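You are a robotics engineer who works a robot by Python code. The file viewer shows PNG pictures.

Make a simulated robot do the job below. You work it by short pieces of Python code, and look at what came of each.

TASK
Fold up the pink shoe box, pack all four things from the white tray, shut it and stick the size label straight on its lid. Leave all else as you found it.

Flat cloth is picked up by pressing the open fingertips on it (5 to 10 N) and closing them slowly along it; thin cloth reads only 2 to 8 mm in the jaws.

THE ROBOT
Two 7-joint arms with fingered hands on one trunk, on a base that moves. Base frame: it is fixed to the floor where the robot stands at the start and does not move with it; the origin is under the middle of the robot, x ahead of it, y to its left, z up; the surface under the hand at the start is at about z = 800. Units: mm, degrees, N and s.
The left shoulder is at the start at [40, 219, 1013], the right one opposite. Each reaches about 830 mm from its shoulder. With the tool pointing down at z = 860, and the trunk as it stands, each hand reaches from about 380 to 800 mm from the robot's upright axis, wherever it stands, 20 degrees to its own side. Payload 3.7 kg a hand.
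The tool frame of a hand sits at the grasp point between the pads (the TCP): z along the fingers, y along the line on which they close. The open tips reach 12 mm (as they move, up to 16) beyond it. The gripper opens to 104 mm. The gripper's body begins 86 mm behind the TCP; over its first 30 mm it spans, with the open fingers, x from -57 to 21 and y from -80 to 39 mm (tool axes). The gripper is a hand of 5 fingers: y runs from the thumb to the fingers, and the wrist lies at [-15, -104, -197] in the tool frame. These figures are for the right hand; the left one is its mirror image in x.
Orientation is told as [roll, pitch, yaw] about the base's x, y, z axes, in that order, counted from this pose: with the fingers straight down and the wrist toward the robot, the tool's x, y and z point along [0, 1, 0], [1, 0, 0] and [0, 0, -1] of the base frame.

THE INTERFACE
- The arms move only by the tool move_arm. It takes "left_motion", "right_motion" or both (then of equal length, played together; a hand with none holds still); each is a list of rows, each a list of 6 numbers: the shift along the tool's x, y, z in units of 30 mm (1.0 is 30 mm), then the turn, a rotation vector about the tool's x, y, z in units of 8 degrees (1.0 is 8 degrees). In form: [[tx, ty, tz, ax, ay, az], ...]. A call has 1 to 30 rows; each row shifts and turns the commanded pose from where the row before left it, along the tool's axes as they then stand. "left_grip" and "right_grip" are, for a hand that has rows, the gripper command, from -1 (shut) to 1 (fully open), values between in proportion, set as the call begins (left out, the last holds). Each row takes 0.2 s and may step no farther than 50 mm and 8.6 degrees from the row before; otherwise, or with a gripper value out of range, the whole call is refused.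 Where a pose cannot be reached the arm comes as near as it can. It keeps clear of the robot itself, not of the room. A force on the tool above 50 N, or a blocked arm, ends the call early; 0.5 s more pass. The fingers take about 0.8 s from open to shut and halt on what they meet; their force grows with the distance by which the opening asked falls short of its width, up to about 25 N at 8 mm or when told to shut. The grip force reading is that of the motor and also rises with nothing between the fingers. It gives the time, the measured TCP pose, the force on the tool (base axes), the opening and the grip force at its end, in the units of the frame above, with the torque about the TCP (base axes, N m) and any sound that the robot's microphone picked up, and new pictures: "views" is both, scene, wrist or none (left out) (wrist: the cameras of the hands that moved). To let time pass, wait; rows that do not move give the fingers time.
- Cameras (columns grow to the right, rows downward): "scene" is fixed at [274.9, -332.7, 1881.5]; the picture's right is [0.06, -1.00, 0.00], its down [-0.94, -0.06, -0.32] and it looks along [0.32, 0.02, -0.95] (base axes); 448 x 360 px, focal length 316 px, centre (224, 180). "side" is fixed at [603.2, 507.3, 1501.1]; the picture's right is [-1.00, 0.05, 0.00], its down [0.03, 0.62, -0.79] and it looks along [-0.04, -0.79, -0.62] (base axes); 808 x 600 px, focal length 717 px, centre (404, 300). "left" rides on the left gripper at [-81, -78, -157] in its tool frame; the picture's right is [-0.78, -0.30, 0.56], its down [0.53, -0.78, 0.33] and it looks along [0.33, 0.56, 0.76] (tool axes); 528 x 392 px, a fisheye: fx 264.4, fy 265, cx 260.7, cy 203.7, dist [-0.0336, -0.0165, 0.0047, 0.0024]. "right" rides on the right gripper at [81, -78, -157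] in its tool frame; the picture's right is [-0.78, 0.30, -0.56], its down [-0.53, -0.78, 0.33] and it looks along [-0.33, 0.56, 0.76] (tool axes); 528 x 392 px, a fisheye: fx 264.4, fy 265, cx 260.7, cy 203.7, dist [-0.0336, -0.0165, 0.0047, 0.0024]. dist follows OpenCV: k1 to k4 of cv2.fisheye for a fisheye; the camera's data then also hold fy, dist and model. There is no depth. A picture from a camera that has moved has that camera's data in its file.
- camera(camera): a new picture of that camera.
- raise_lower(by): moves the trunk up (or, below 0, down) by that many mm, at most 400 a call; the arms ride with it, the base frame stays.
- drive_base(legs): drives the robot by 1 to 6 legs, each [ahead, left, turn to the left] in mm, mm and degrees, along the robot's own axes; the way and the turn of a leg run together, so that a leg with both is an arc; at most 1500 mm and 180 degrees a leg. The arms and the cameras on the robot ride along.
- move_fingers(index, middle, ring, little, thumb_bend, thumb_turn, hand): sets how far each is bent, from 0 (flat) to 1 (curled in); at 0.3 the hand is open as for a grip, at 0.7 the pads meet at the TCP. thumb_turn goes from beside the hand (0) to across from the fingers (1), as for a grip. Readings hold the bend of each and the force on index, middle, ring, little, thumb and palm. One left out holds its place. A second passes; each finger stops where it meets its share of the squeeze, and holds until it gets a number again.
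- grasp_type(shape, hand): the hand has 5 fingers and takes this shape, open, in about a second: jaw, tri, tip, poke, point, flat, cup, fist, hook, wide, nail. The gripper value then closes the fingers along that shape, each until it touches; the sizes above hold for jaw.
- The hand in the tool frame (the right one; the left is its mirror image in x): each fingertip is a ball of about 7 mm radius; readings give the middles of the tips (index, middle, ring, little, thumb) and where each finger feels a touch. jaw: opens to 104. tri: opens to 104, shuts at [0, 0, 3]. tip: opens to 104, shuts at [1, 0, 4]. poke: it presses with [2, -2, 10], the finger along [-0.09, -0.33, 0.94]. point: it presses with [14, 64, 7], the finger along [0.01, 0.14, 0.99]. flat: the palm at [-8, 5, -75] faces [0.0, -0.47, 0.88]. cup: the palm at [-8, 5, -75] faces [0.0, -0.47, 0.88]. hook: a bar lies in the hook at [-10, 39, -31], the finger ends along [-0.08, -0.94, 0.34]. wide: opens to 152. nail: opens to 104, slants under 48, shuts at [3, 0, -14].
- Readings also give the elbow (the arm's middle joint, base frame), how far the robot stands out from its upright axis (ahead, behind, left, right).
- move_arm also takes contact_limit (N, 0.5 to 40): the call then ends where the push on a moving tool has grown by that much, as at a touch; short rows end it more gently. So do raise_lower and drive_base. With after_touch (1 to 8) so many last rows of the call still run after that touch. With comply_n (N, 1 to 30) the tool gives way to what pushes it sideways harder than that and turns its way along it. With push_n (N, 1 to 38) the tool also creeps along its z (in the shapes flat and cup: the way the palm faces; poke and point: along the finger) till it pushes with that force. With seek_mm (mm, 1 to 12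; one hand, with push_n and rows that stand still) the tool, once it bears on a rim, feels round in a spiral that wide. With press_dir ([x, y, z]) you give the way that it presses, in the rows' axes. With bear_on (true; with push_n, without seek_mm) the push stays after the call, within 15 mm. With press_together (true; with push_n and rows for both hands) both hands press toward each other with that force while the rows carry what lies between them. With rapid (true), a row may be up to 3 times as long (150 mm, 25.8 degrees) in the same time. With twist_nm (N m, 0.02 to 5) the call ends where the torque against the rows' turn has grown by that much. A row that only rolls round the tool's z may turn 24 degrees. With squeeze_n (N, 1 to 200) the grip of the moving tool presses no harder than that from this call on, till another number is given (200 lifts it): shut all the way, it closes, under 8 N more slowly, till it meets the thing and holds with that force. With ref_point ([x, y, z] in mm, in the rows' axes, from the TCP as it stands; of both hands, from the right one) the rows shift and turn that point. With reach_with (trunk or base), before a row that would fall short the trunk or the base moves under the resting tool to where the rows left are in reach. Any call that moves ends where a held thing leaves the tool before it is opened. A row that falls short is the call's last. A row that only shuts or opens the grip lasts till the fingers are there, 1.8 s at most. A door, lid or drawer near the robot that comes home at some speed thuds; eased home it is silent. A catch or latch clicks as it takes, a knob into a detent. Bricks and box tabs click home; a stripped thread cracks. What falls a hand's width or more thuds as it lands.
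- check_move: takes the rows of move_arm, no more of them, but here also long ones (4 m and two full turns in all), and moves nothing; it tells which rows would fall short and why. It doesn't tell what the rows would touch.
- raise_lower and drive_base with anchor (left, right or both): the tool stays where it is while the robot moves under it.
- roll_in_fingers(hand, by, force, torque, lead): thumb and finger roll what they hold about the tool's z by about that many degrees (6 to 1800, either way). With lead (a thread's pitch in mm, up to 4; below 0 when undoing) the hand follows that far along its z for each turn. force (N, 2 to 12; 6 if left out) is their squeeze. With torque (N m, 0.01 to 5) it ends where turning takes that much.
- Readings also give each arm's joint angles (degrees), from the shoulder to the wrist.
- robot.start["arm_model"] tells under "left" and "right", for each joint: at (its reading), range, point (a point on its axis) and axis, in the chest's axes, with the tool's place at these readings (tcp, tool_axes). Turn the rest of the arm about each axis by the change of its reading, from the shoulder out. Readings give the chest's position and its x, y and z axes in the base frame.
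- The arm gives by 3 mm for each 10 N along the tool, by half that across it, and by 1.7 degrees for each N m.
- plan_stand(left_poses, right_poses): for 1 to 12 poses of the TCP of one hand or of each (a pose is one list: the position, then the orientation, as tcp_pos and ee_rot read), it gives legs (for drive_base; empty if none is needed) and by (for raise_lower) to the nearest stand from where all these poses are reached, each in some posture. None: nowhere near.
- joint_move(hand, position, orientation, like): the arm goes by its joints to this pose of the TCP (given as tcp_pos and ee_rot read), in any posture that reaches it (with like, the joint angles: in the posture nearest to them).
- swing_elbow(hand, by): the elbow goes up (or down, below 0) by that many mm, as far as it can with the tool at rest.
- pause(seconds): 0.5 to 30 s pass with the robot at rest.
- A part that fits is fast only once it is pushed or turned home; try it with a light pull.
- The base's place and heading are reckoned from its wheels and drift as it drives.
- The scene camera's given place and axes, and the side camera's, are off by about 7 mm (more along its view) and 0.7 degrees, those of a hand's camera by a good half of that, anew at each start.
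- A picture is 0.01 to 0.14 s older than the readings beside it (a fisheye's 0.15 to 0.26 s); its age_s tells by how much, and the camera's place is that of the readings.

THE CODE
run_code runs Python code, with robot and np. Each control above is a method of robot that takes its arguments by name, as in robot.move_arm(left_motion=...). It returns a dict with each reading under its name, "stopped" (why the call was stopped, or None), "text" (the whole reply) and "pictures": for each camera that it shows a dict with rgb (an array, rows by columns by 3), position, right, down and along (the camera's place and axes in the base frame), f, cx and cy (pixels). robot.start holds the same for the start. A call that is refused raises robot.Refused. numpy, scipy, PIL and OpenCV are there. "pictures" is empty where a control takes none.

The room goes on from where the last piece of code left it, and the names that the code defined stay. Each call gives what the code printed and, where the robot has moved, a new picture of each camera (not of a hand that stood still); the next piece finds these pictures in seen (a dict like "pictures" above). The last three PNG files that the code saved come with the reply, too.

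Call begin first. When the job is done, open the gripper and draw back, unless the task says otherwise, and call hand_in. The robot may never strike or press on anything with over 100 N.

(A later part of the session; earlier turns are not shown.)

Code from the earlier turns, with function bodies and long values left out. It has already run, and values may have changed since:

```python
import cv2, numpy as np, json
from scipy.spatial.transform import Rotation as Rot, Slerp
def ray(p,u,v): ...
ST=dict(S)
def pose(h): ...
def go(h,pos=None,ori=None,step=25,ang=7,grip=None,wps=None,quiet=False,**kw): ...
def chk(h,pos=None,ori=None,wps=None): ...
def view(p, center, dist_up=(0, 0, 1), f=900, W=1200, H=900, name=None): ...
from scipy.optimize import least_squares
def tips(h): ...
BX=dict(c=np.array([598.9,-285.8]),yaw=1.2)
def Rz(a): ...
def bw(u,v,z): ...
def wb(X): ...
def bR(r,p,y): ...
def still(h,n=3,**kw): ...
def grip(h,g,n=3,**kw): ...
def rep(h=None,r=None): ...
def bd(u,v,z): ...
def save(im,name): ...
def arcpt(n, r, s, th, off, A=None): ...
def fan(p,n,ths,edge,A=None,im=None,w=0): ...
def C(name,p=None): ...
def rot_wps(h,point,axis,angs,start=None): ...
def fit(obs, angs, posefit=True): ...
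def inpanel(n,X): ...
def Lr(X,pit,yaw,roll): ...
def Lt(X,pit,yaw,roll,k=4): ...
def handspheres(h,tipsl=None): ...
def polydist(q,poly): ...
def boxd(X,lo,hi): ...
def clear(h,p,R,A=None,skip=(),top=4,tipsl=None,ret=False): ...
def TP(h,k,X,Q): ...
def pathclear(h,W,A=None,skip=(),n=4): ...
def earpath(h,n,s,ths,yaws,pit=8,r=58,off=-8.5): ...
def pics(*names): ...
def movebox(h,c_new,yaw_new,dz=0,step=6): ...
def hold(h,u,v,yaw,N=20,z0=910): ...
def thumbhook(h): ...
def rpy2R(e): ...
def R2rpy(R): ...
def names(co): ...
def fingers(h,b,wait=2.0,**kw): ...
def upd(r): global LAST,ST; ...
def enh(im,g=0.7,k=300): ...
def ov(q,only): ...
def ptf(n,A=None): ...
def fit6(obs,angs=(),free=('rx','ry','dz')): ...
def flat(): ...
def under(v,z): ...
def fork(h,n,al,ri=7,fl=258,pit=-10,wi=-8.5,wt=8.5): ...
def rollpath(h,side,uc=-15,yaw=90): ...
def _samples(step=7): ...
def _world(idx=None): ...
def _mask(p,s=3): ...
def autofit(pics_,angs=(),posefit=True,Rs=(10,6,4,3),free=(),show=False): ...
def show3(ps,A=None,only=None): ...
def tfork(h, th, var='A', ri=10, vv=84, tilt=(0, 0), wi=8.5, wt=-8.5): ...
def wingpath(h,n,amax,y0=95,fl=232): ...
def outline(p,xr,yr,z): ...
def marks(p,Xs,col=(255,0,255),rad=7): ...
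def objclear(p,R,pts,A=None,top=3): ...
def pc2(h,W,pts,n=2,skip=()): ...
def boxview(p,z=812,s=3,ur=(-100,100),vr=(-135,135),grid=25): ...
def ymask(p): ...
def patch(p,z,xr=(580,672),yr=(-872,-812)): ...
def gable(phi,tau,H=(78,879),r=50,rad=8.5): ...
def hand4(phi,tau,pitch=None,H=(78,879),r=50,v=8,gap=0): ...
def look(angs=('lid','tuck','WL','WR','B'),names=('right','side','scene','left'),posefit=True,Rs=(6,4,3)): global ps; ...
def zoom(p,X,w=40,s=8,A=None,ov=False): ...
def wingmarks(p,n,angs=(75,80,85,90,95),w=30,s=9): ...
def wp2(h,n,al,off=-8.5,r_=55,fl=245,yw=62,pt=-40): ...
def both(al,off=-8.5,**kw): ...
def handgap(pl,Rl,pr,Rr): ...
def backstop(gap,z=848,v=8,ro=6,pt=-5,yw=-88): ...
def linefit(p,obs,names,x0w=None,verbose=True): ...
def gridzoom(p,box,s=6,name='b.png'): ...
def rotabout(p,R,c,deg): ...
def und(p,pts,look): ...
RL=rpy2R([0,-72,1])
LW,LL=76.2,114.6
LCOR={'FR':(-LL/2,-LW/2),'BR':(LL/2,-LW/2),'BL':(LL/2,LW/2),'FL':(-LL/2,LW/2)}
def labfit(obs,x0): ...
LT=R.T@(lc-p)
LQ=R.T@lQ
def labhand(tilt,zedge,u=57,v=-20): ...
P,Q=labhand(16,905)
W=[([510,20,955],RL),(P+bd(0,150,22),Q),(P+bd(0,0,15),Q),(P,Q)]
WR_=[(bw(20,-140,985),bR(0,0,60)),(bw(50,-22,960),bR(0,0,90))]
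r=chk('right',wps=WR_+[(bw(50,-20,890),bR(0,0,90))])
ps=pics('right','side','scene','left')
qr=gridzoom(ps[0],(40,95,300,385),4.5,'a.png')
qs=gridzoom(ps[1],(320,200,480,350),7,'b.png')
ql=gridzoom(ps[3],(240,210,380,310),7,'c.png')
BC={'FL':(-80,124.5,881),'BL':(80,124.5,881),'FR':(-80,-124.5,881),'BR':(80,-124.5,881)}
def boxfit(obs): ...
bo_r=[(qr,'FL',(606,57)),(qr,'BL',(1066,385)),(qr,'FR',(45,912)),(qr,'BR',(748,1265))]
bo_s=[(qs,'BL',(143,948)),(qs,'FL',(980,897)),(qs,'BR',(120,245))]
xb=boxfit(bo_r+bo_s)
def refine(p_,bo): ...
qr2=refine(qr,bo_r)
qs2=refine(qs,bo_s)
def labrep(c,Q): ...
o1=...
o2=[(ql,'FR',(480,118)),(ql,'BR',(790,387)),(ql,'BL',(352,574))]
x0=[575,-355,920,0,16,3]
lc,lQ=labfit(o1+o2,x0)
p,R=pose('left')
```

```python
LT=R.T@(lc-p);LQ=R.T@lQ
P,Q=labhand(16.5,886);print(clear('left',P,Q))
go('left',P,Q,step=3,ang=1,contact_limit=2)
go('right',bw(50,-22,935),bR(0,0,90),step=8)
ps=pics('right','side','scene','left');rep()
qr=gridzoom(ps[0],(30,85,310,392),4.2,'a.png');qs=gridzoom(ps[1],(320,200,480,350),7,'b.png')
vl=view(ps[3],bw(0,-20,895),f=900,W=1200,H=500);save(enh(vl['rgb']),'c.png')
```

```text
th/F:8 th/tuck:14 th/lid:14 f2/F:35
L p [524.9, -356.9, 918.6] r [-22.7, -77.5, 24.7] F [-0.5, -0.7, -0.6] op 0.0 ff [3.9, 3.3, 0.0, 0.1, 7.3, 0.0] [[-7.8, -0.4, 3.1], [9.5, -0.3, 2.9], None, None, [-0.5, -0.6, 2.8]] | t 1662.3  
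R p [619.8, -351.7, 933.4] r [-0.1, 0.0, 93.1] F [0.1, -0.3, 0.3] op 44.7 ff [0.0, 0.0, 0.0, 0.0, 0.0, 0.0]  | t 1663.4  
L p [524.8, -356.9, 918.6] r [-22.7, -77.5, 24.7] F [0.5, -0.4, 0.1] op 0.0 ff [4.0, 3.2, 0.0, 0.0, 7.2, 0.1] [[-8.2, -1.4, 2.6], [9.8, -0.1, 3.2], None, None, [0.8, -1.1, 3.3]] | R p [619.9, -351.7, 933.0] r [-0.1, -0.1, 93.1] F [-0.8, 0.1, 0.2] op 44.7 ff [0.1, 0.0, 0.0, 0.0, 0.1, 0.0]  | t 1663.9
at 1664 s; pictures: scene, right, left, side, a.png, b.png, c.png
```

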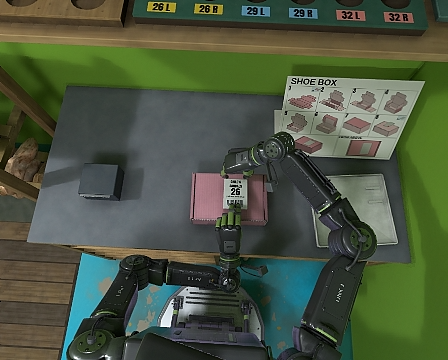

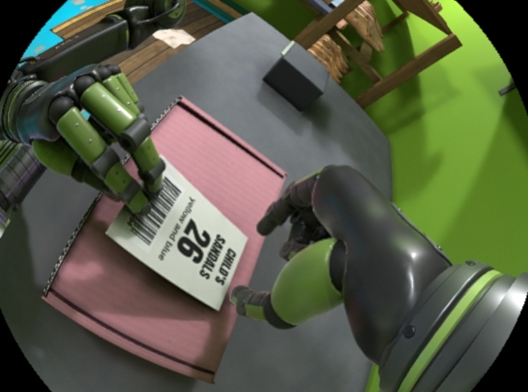

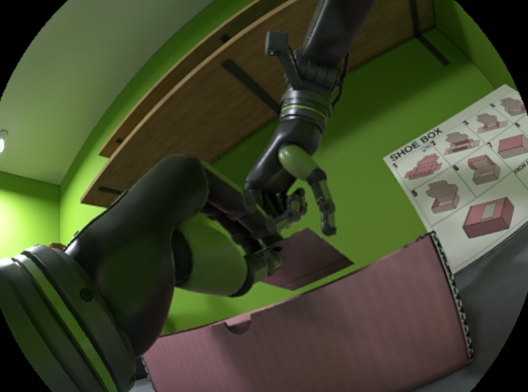

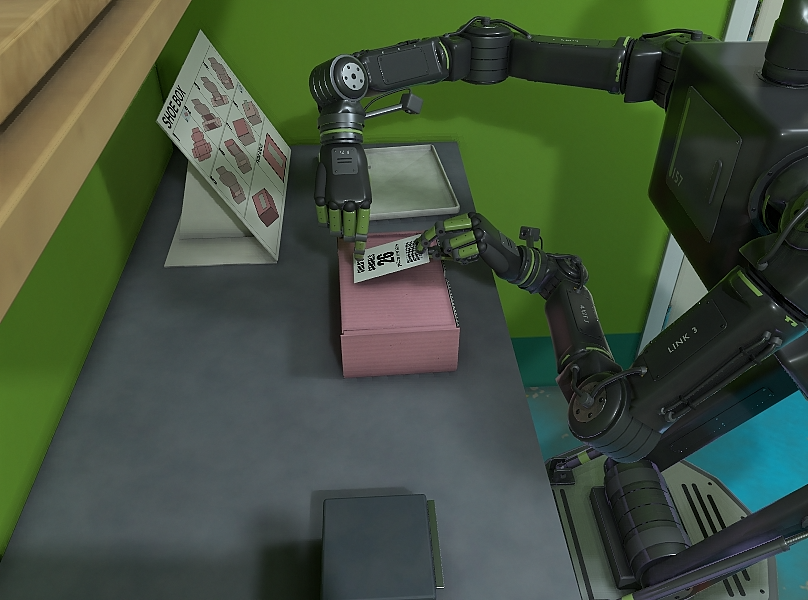

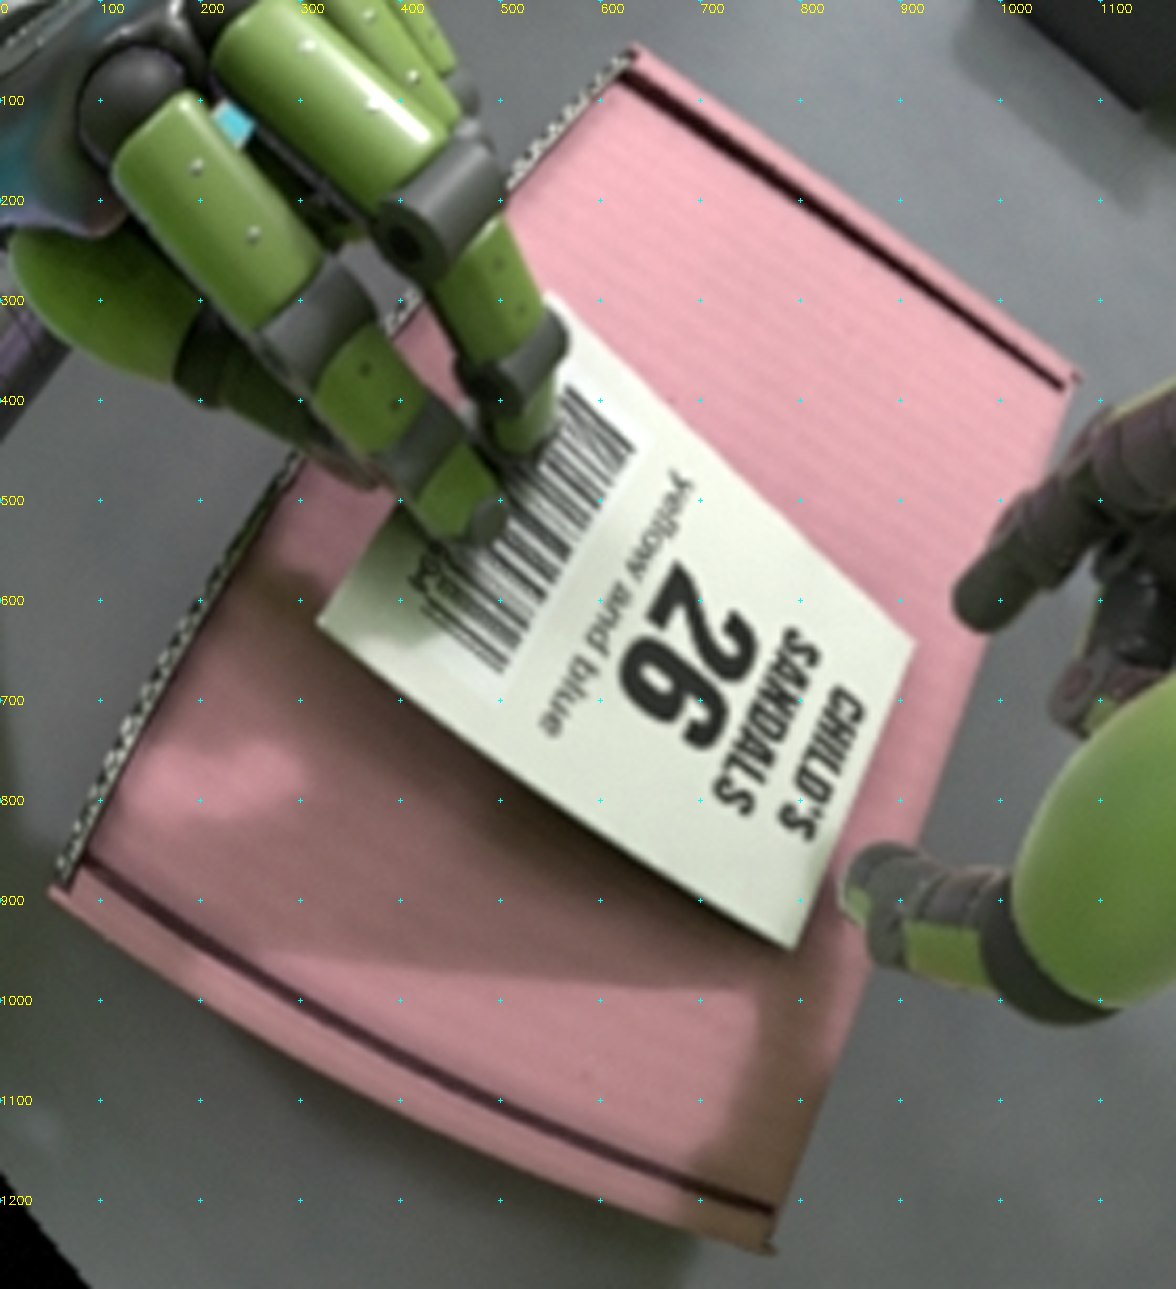

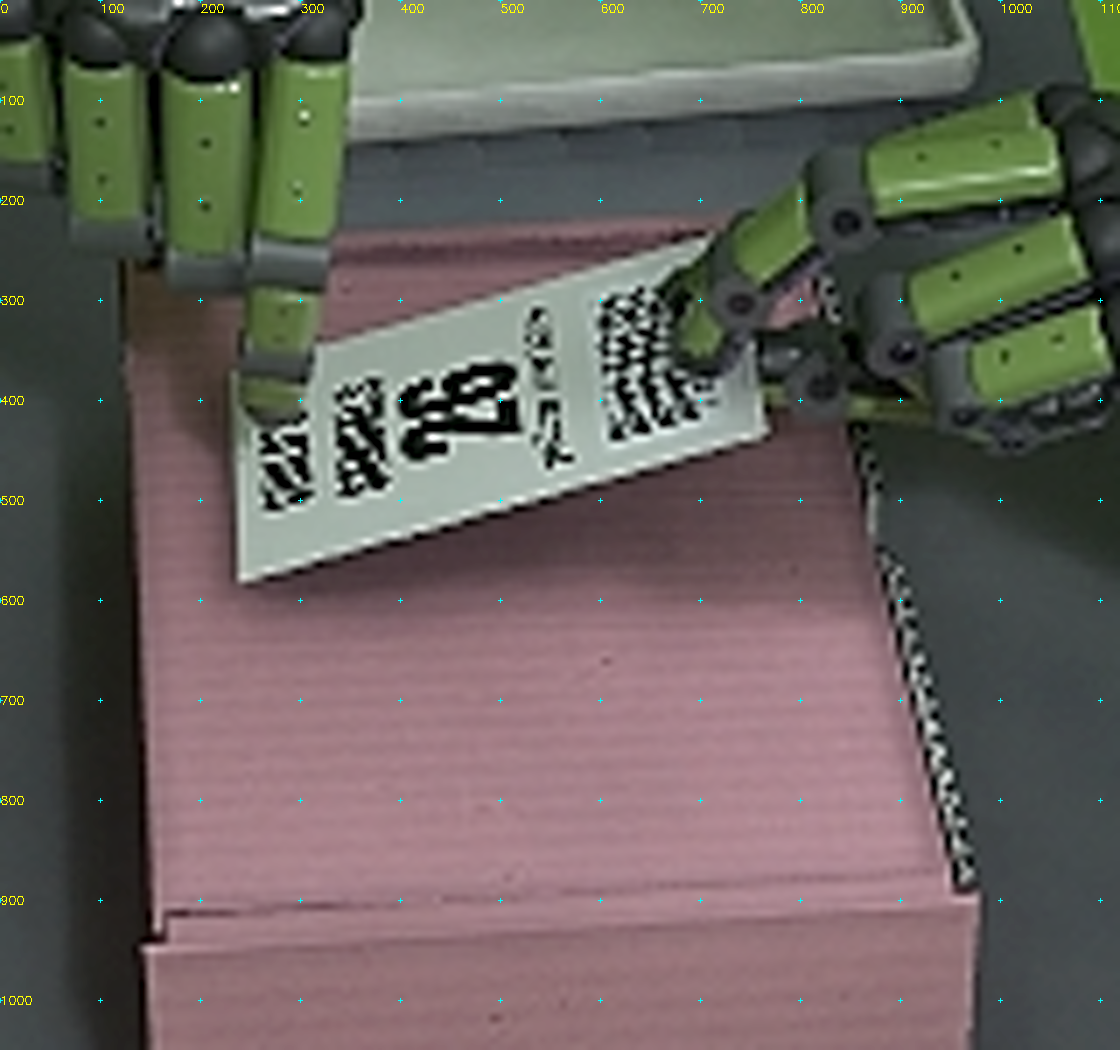

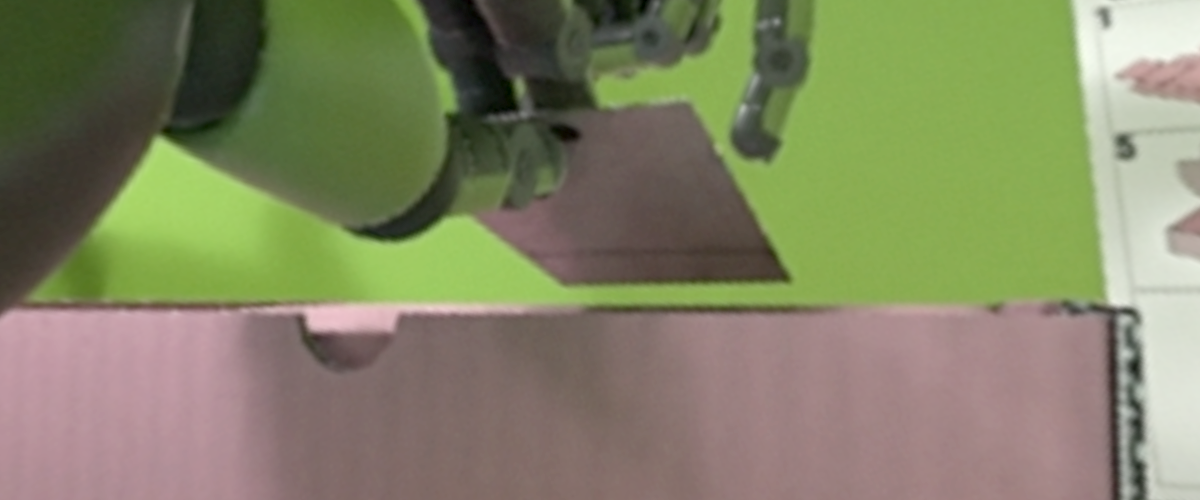

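```python
bo_r=[(qr,'FL',(638,42)),(qr,'BL',(1083,377)),(qr,'FR',(48,890)),(qr,'BR',(777,1254))]
qr2=refine(qr,bo_r);qs2=refine(qs,[(qs,'BL',(143,948)),(qs,'FL',(980,897)),(qs,'BR',(120,245))])
o1=[(qr2,'BL',(917,643)),(qr2,'BR',(793,951)),(qr2,'FR',(316,622)),(qr2,'FL',(551,290)),(qs2,'BL',(239,583)),(qs2,'FL',(770,434))]
o2=[(vl,'FR',(691,102)),(vl,'BR',(793,282)),(vl,'BL',(563,285))]
labrep(*labfit(o1,x0));lc,lQ=labfit(o1+o2,x0);labrep(lc,lQ)
p,R=pose('left');print('predicted');labrep(p+R@LT,R@LQ)
```

```text
cam [ 0.4 -0.3  0.1 -3.1 -3.2  0.6] [0.2 0.5 0.2 0.4]
cam [-0.2 -0.2  0.1 -1.9  2.4 -3.5] [0.8 0.5 0.5]
label [ 571.8 -354.9  902.7   -0.    16.2    1.8] res [0.3 0.3 0.1 0.2 0.2 0.1]
FR [-53.5 -57.3 918.7] BR [ 56.5 -59.6 886.7] BL [ 58.1  16.5 886.6] FL [-51.9  18.9 918.6] edge yaw -1.19 roll -0.05
label [ 571.8 -355.3  903.    -0.4   16.     1.7] res [0.7 0.3 0.1 0.4 0.8 0.2 0.6 0.3 1.2]
FR [-53.6 -57.6 919. ] BR [ 56.5 -60.2 887.5] BL [ 58.2  16.  887. ] FL [-52.   18.6 918.5] edge yaw -1.24 roll -0.35
predicted
FR [-52.5 -58.6 920.7] BR [ 57.2 -58.2 887.7] BL [ 56.9  18.  887.7] FL [-52.8  17.6 920.6] edge yaw 0.23 roll -0.06
at 1664 s; pictures: none, as the robot has not moved
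```

```python
LT=R.T@(lc-p);LQ=R.T@lQ
P,Q=labhand(16,884);go('left',P,Q,step=2,ang=0.7,contact_limit=2);upd(robot.pause(seconds=0.6))
p,R=pose('left');labrep(p+R@LT,R@LQ)
P,Q=labhand(16,881.5);print(clear('left',P,Q))
go('left',P,Q,step=1,ang=0.7,contact_limit=2)
ps=pics('right','side','scene','left');rep();p,R=pose('left');labrep(p+R@LT,R@LQ)
qr=gridzoom(ps[0],(30,85,310,392),4.2,'a.png');qs=gridzoom(ps[1],(320,200,480,350),7,'b.png')
vl=view(ps[3],bw(0,-20,895),f=900,W=1200,H=500);save(enh(vl['rgb']),'c.png')
```

```text
L p [524.3, -356.9, 915.4] r [-22.3, -77.5, 25.1] F [0.8, -0.2, 0.1] op 0.0 ff [4.0, 3.3, 0.1, 0.0, 7.1, 0.1] [[-8.4, -1.1, 4.0], [9.4, 1.4, 3.0], None, None, [0.5, -1.0, 2.7]] | t 1664.6  
FR [-53.6 -57.6 915.7] BR [ 56.5 -58.6 883.9] BL [ 57.1  17.6 883.6] FL [-53.   18.6 915.3] edge yaw -0.45 roll -0.29
th/F:5 th/lid:11 th/tuck:11 f2/F:31
L p [523.5, -358.1, 912.4] r [-20.2, -78.1, 23.8] F [0.4, -0.3, 0.2] op 0.0 ff [3.9, 3.2, 0.0, 0.1, 7.2, 0.0] [[-8.6, -0.7, 4.3], [8.9, 1.2, 2.9], None, None, [0.0, -1.1, 3.5]] | t 1666.4  
L p [523.5, -358.0, 912.5] r [-20.2, -78.0, 23.6] F [0.8, 0.6, -0.6] op 0.0 ff [3.8, 3.2, 0.0, 0.0, 7.2, 0.1] [[-8.4, -0.5, 3.9], [8.9, 1.7, 3.1], None, None, [0.5, -0.5, 3.2]] | R p [619.8, -351.7, 933.1] r [-0.1, -0.1, 93.1] F [0.6, -0.4, -1.0] op 44.7 ff [0.0, 0.0, 0.1, 0.0, 0.0, 0.0]  | t 1666.9  
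FR [-54.1 -58.8 912.4] BR [ 56.2 -58.5 881.4] BL [ 56.1  17.7 881.9] FL [-54.2  17.4 912.9] edge yaw 0.10 roll 0.32
at 1667 s; pictures: scene, left, side, a.png, b.png, c.png
```

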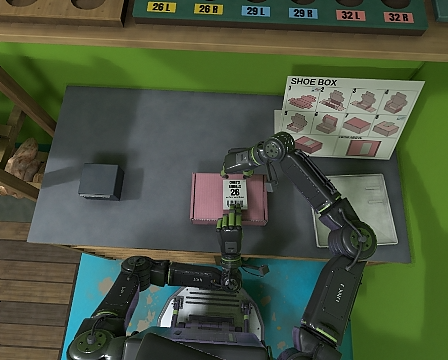

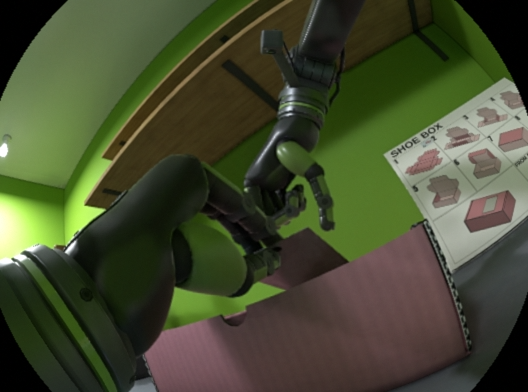

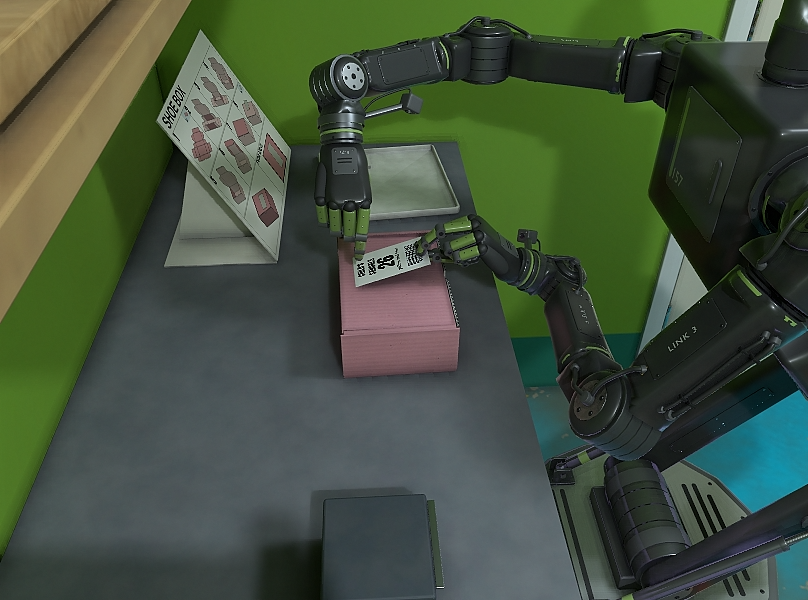

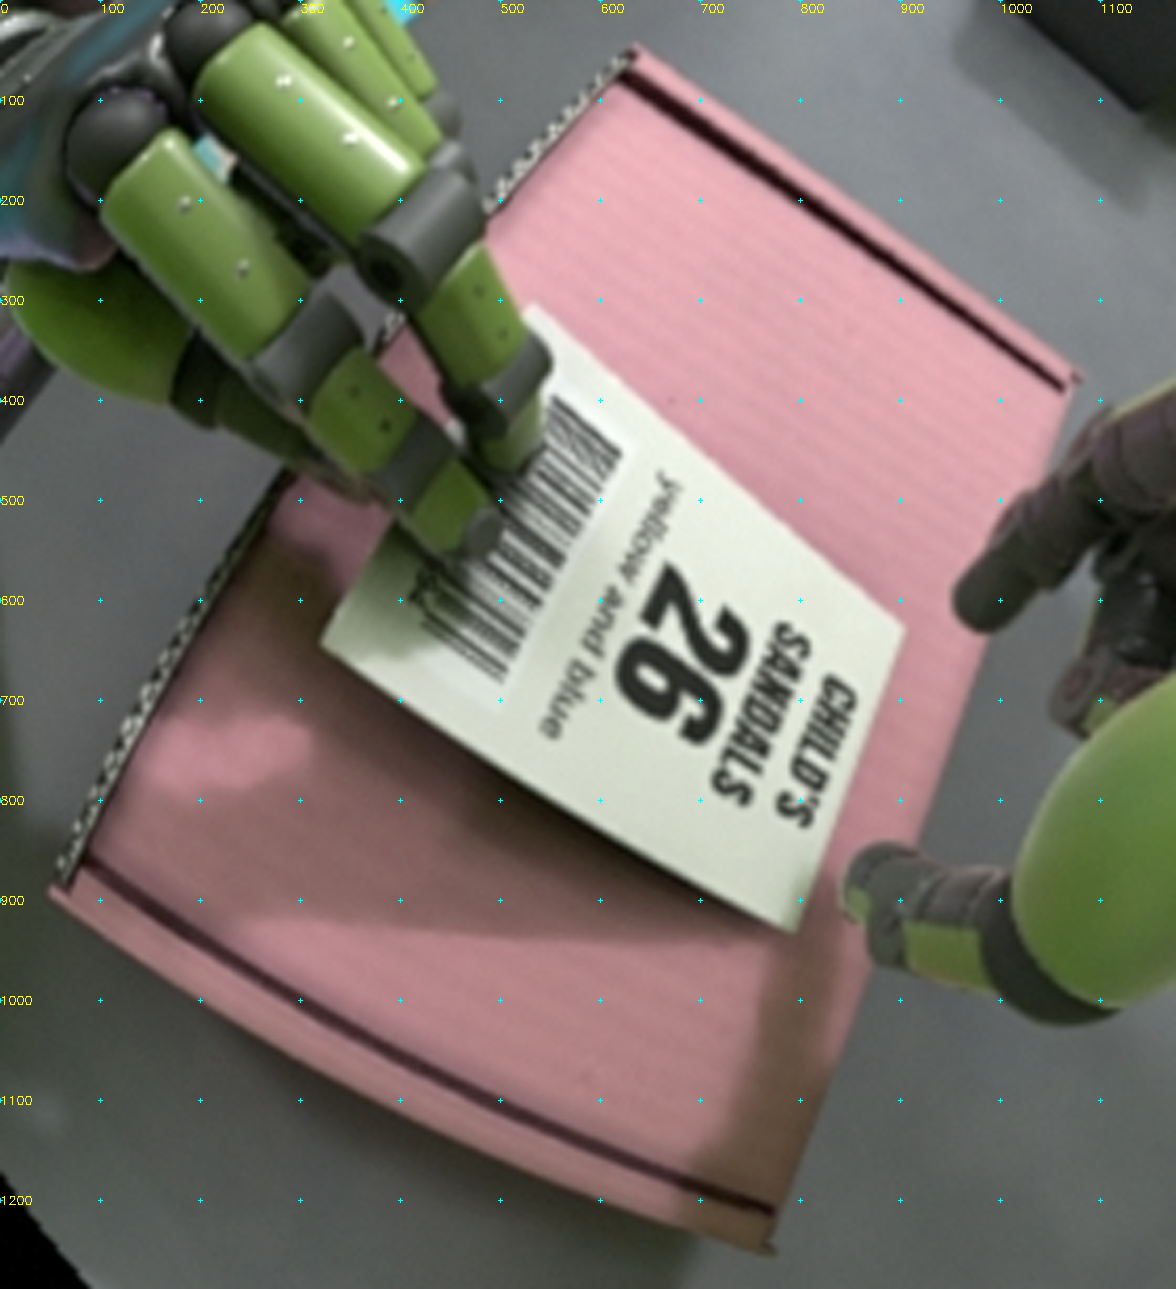

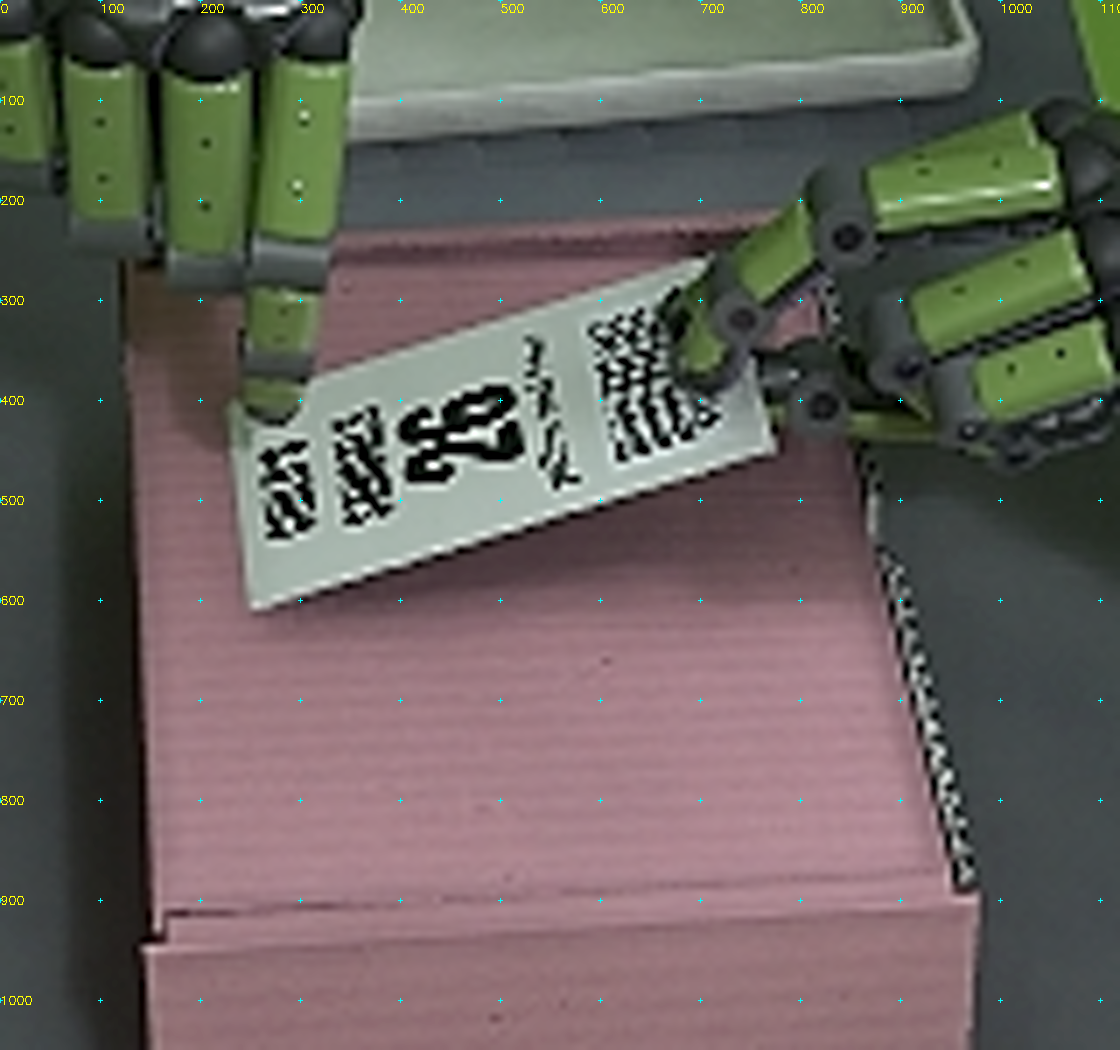

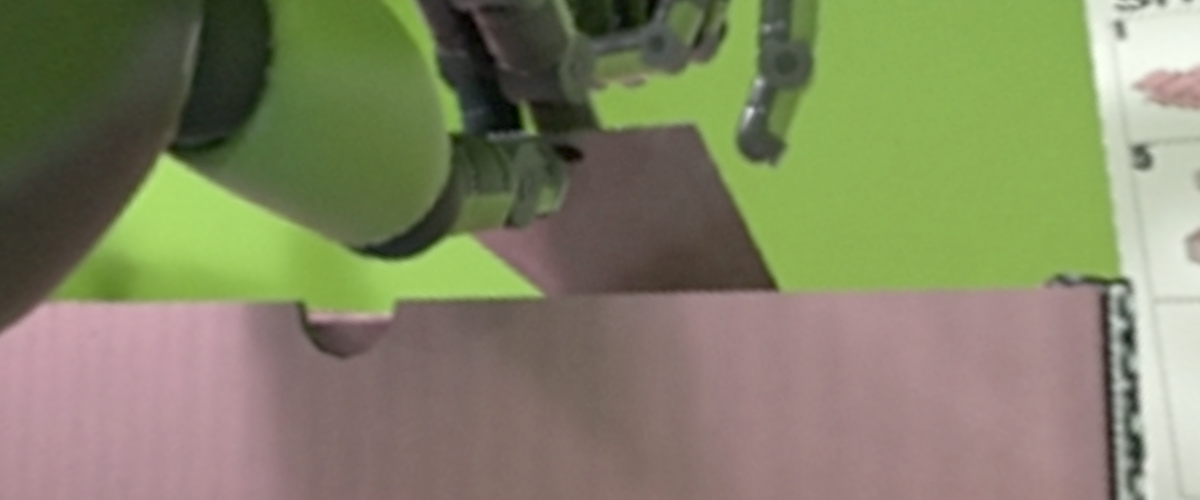

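```python
qr2=refine(qr,[(qr,)+t[1:] for t in bo_r]);qs2=refine(qs,[(qs,'BL',(143,948)),(qs,'FL',(980,897)),(qs,'BR',(120,245))])
o1=[(qr2,'BL',(906,630)),(qr2,'BR',(794,934)),(qr2,'FR',(319,646)),(qr2,'FL',(534,304)),(qs2,'BL',(250,611)),(qs2,'FL',(777,451)),(qs2,'BR',(229,400))]
lc,lQ=labfit(o1,x0);labrep(lc,lQ)
print(wb(tips('right'))[[0,4]].round(1))
```

```text
cam [ 0.4 -0.3  0.1 -3.  -3.2  0.5] [0.2 0.5 0.2 0.4]
cam [-0.2 -0.2  0.1 -1.9  2.4 -3.5] [0.8 0.5 0.5]
label [ 571.5 -353.8  897.8    0.1   15.9    4.4] res [0.4 0.6 0.8 0.8 0.3 0.4 1. ]
FR [-52.1 -58.7 913.4] BR [ 58.1 -56.  882. ] BL [ 56.2  20.2 882.1] FL [-54.   17.5 913.5] edge yaw 1.38 roll 0.07
[[ 49.9   9.7 929.5]
 [ 50.2 -50.  929.8]]
at 1667 s; pictures: none, as the robot has not moved
```

```python
p,R=pose('left');LT=R.T@(lc-p);LQ=R.T@lQ
cE=lc+lQ@[LL/2,0,0];Z=Rz(-1.1)
go('left',cE+Z@(p-cE)+bd(0,-1,0),Z@R,step=1,ang=0.4)
ps=pics('right','side');p,R=pose('left');labrep(p+R@LT,R@LQ)
qr=gridzoom(ps[0],(30,85,310,392),4.2,'a.png');qs=gridzoom(ps[1],(320,200,480,350),7,'b.png')
```

```text
L p [522.6, -356.3, 913.3] r [-21.1, -77.9, 23.6] F [-0.3, -0.2, 0.1] op 0.0 ff [4.0, 3.3, 0.0, 0.0, 7.3, 0.0] [[-7.5, -1.3, 3.9], [8.7, 1.6, 3.1], None, None, [0.1, -1.0, 3.2]] | t 1667.6  
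FR [-53.3 -56.9 914.3] BR [ 57.  -55.7 883. ] BL [ 56.2  20.4 882.9] FL [-54.   19.3 914.2] edge yaw 0.60 roll -0.09
at 1668 s; pictures: scene, side, a.png, b.png
```

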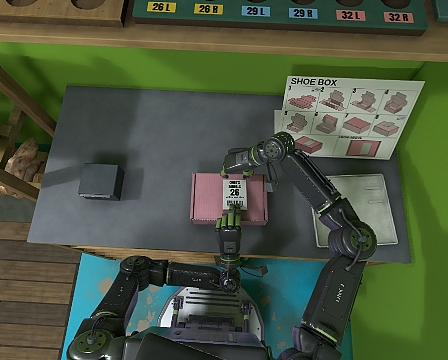

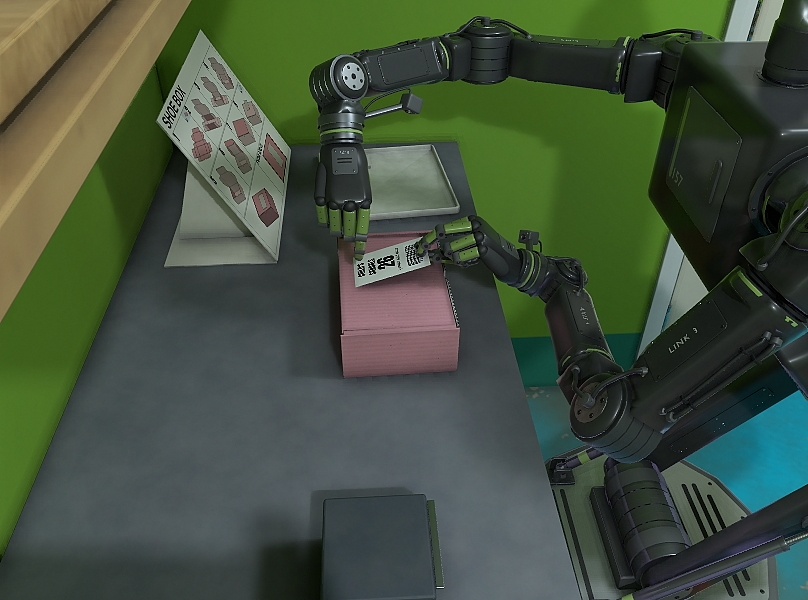

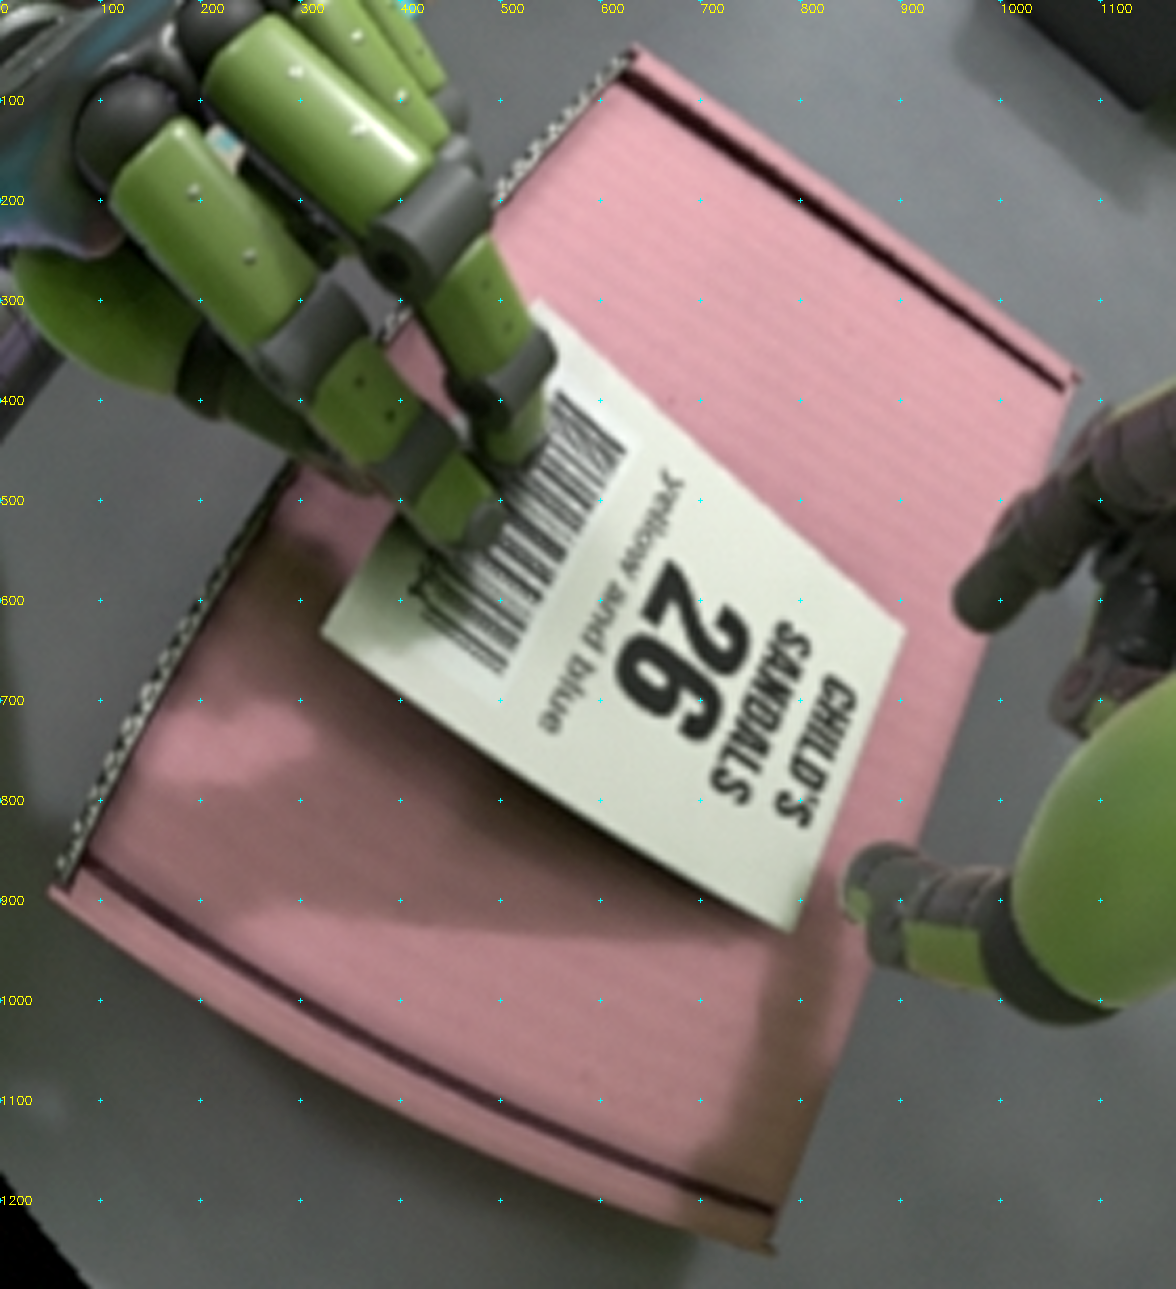

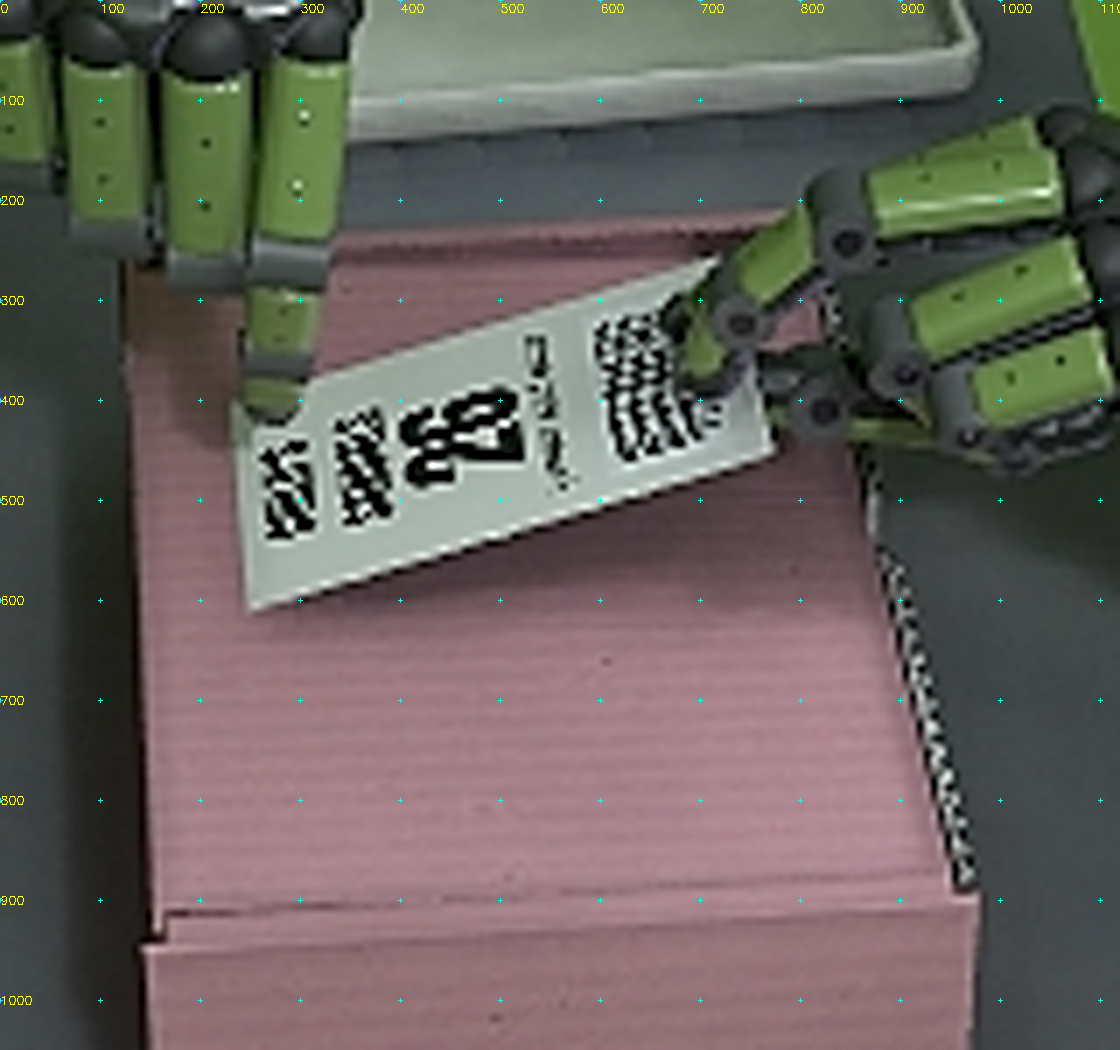

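```python
RR=bR(0,0,90)
go('right',bw(49.5,-18,903),RR,step=5,contact_limit=2)
r=go('right',bw(49.5,-18,892),RR,step=1.5,contact_limit=1.5)
r=still('right',n=10,push_n=3.0,bear_on=True);rep();print(wb(tips('right'))[[0,4]].round(1))
ps=pics('right','side','left');rep()
qr=gridzoom(ps[0],(20,65,320,392),3.6,'a.png');qs=gridzoom(ps[1],(320,200,480,350),7,'b.png')
vl=view(ps[2],bw(0,-20,895),f=900,W=1200,H=500);save(enh(vl['rgb']),'c.png')
```

```text
R p [619.8, -350.5, 903.9] r [-0.2, 0.0, 93.2] F [-0.5, 0.0, 0.3] op 44.7 ff [0.1, 0.0, 0.0, 0.0, 0.0, 0.1]  | t 1670.0  
R p [618.4, -348.3, 896.7] r [-0.2, -0.1, 93.2] F [-0.9, 0.0, -0.2] op 44.9 ff [0.1, 0.1, 0.0, 0.1, 0.4, 0.1] [None, None, None, None, [3.1, -34.4, 12.4]] | t 1672.0 STOP stopped in row 7 (right hand): the force on the tool changed by as much as was asked; the  
L p [522.6, -356.2, 913.2] r [-21.1, -77.8, 23.5] F [-1.2, -0.6, -1.1] op 0.0 ff [3.8, 3.0, 0.1, 0.0, 7.3, 0.1] [[-8.0, -1.0, 4.2], [8.8, 1.5, 2.6], None, None, [0.4, -1.2, 3.4]] | R p [618.8, -350.1, 897.3] r [0.1, -0.1, 92.8] F [0.7, 0.1, 4.1] op 41.9 ff [0.1, 0.1, 0.0, 0.0, 4.1, 0.0] [None, None, None, None, [3.9, -33.8, 11.8]] | t 1674.5  
[[ 49.1  11.3 893.7]
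 [ 49.9 -49.5 893.9]]
L p [522.6, -356.3, 913.3] r [-21.1, -77.8, 23.5] F [0.5, 0.6, 0.2] op 0.0 ff [4.0, 2.8, 0.0, 0.0, 7.2, 0.0] [[-8.3, -1.5, 4.1], [8.9, 0.9, 3.7], None, None, [-0.2, -0.1, 2.9]] | R p [618.5, -350.3, 897.2] r [0.1, -0.1, 92.8] F [0.1, -0.1, 2.3] op 45.5 ff [0.5, 0.1, 0.0, 0.0, 2.3, 0.0] [[3.5, 30.8, 12.8], None, None, None, [3.6, -33.8, 11.7]] | t 1675.0
at 1675 s; pictures: scene, right, side, a.png, b.png, c.png
```

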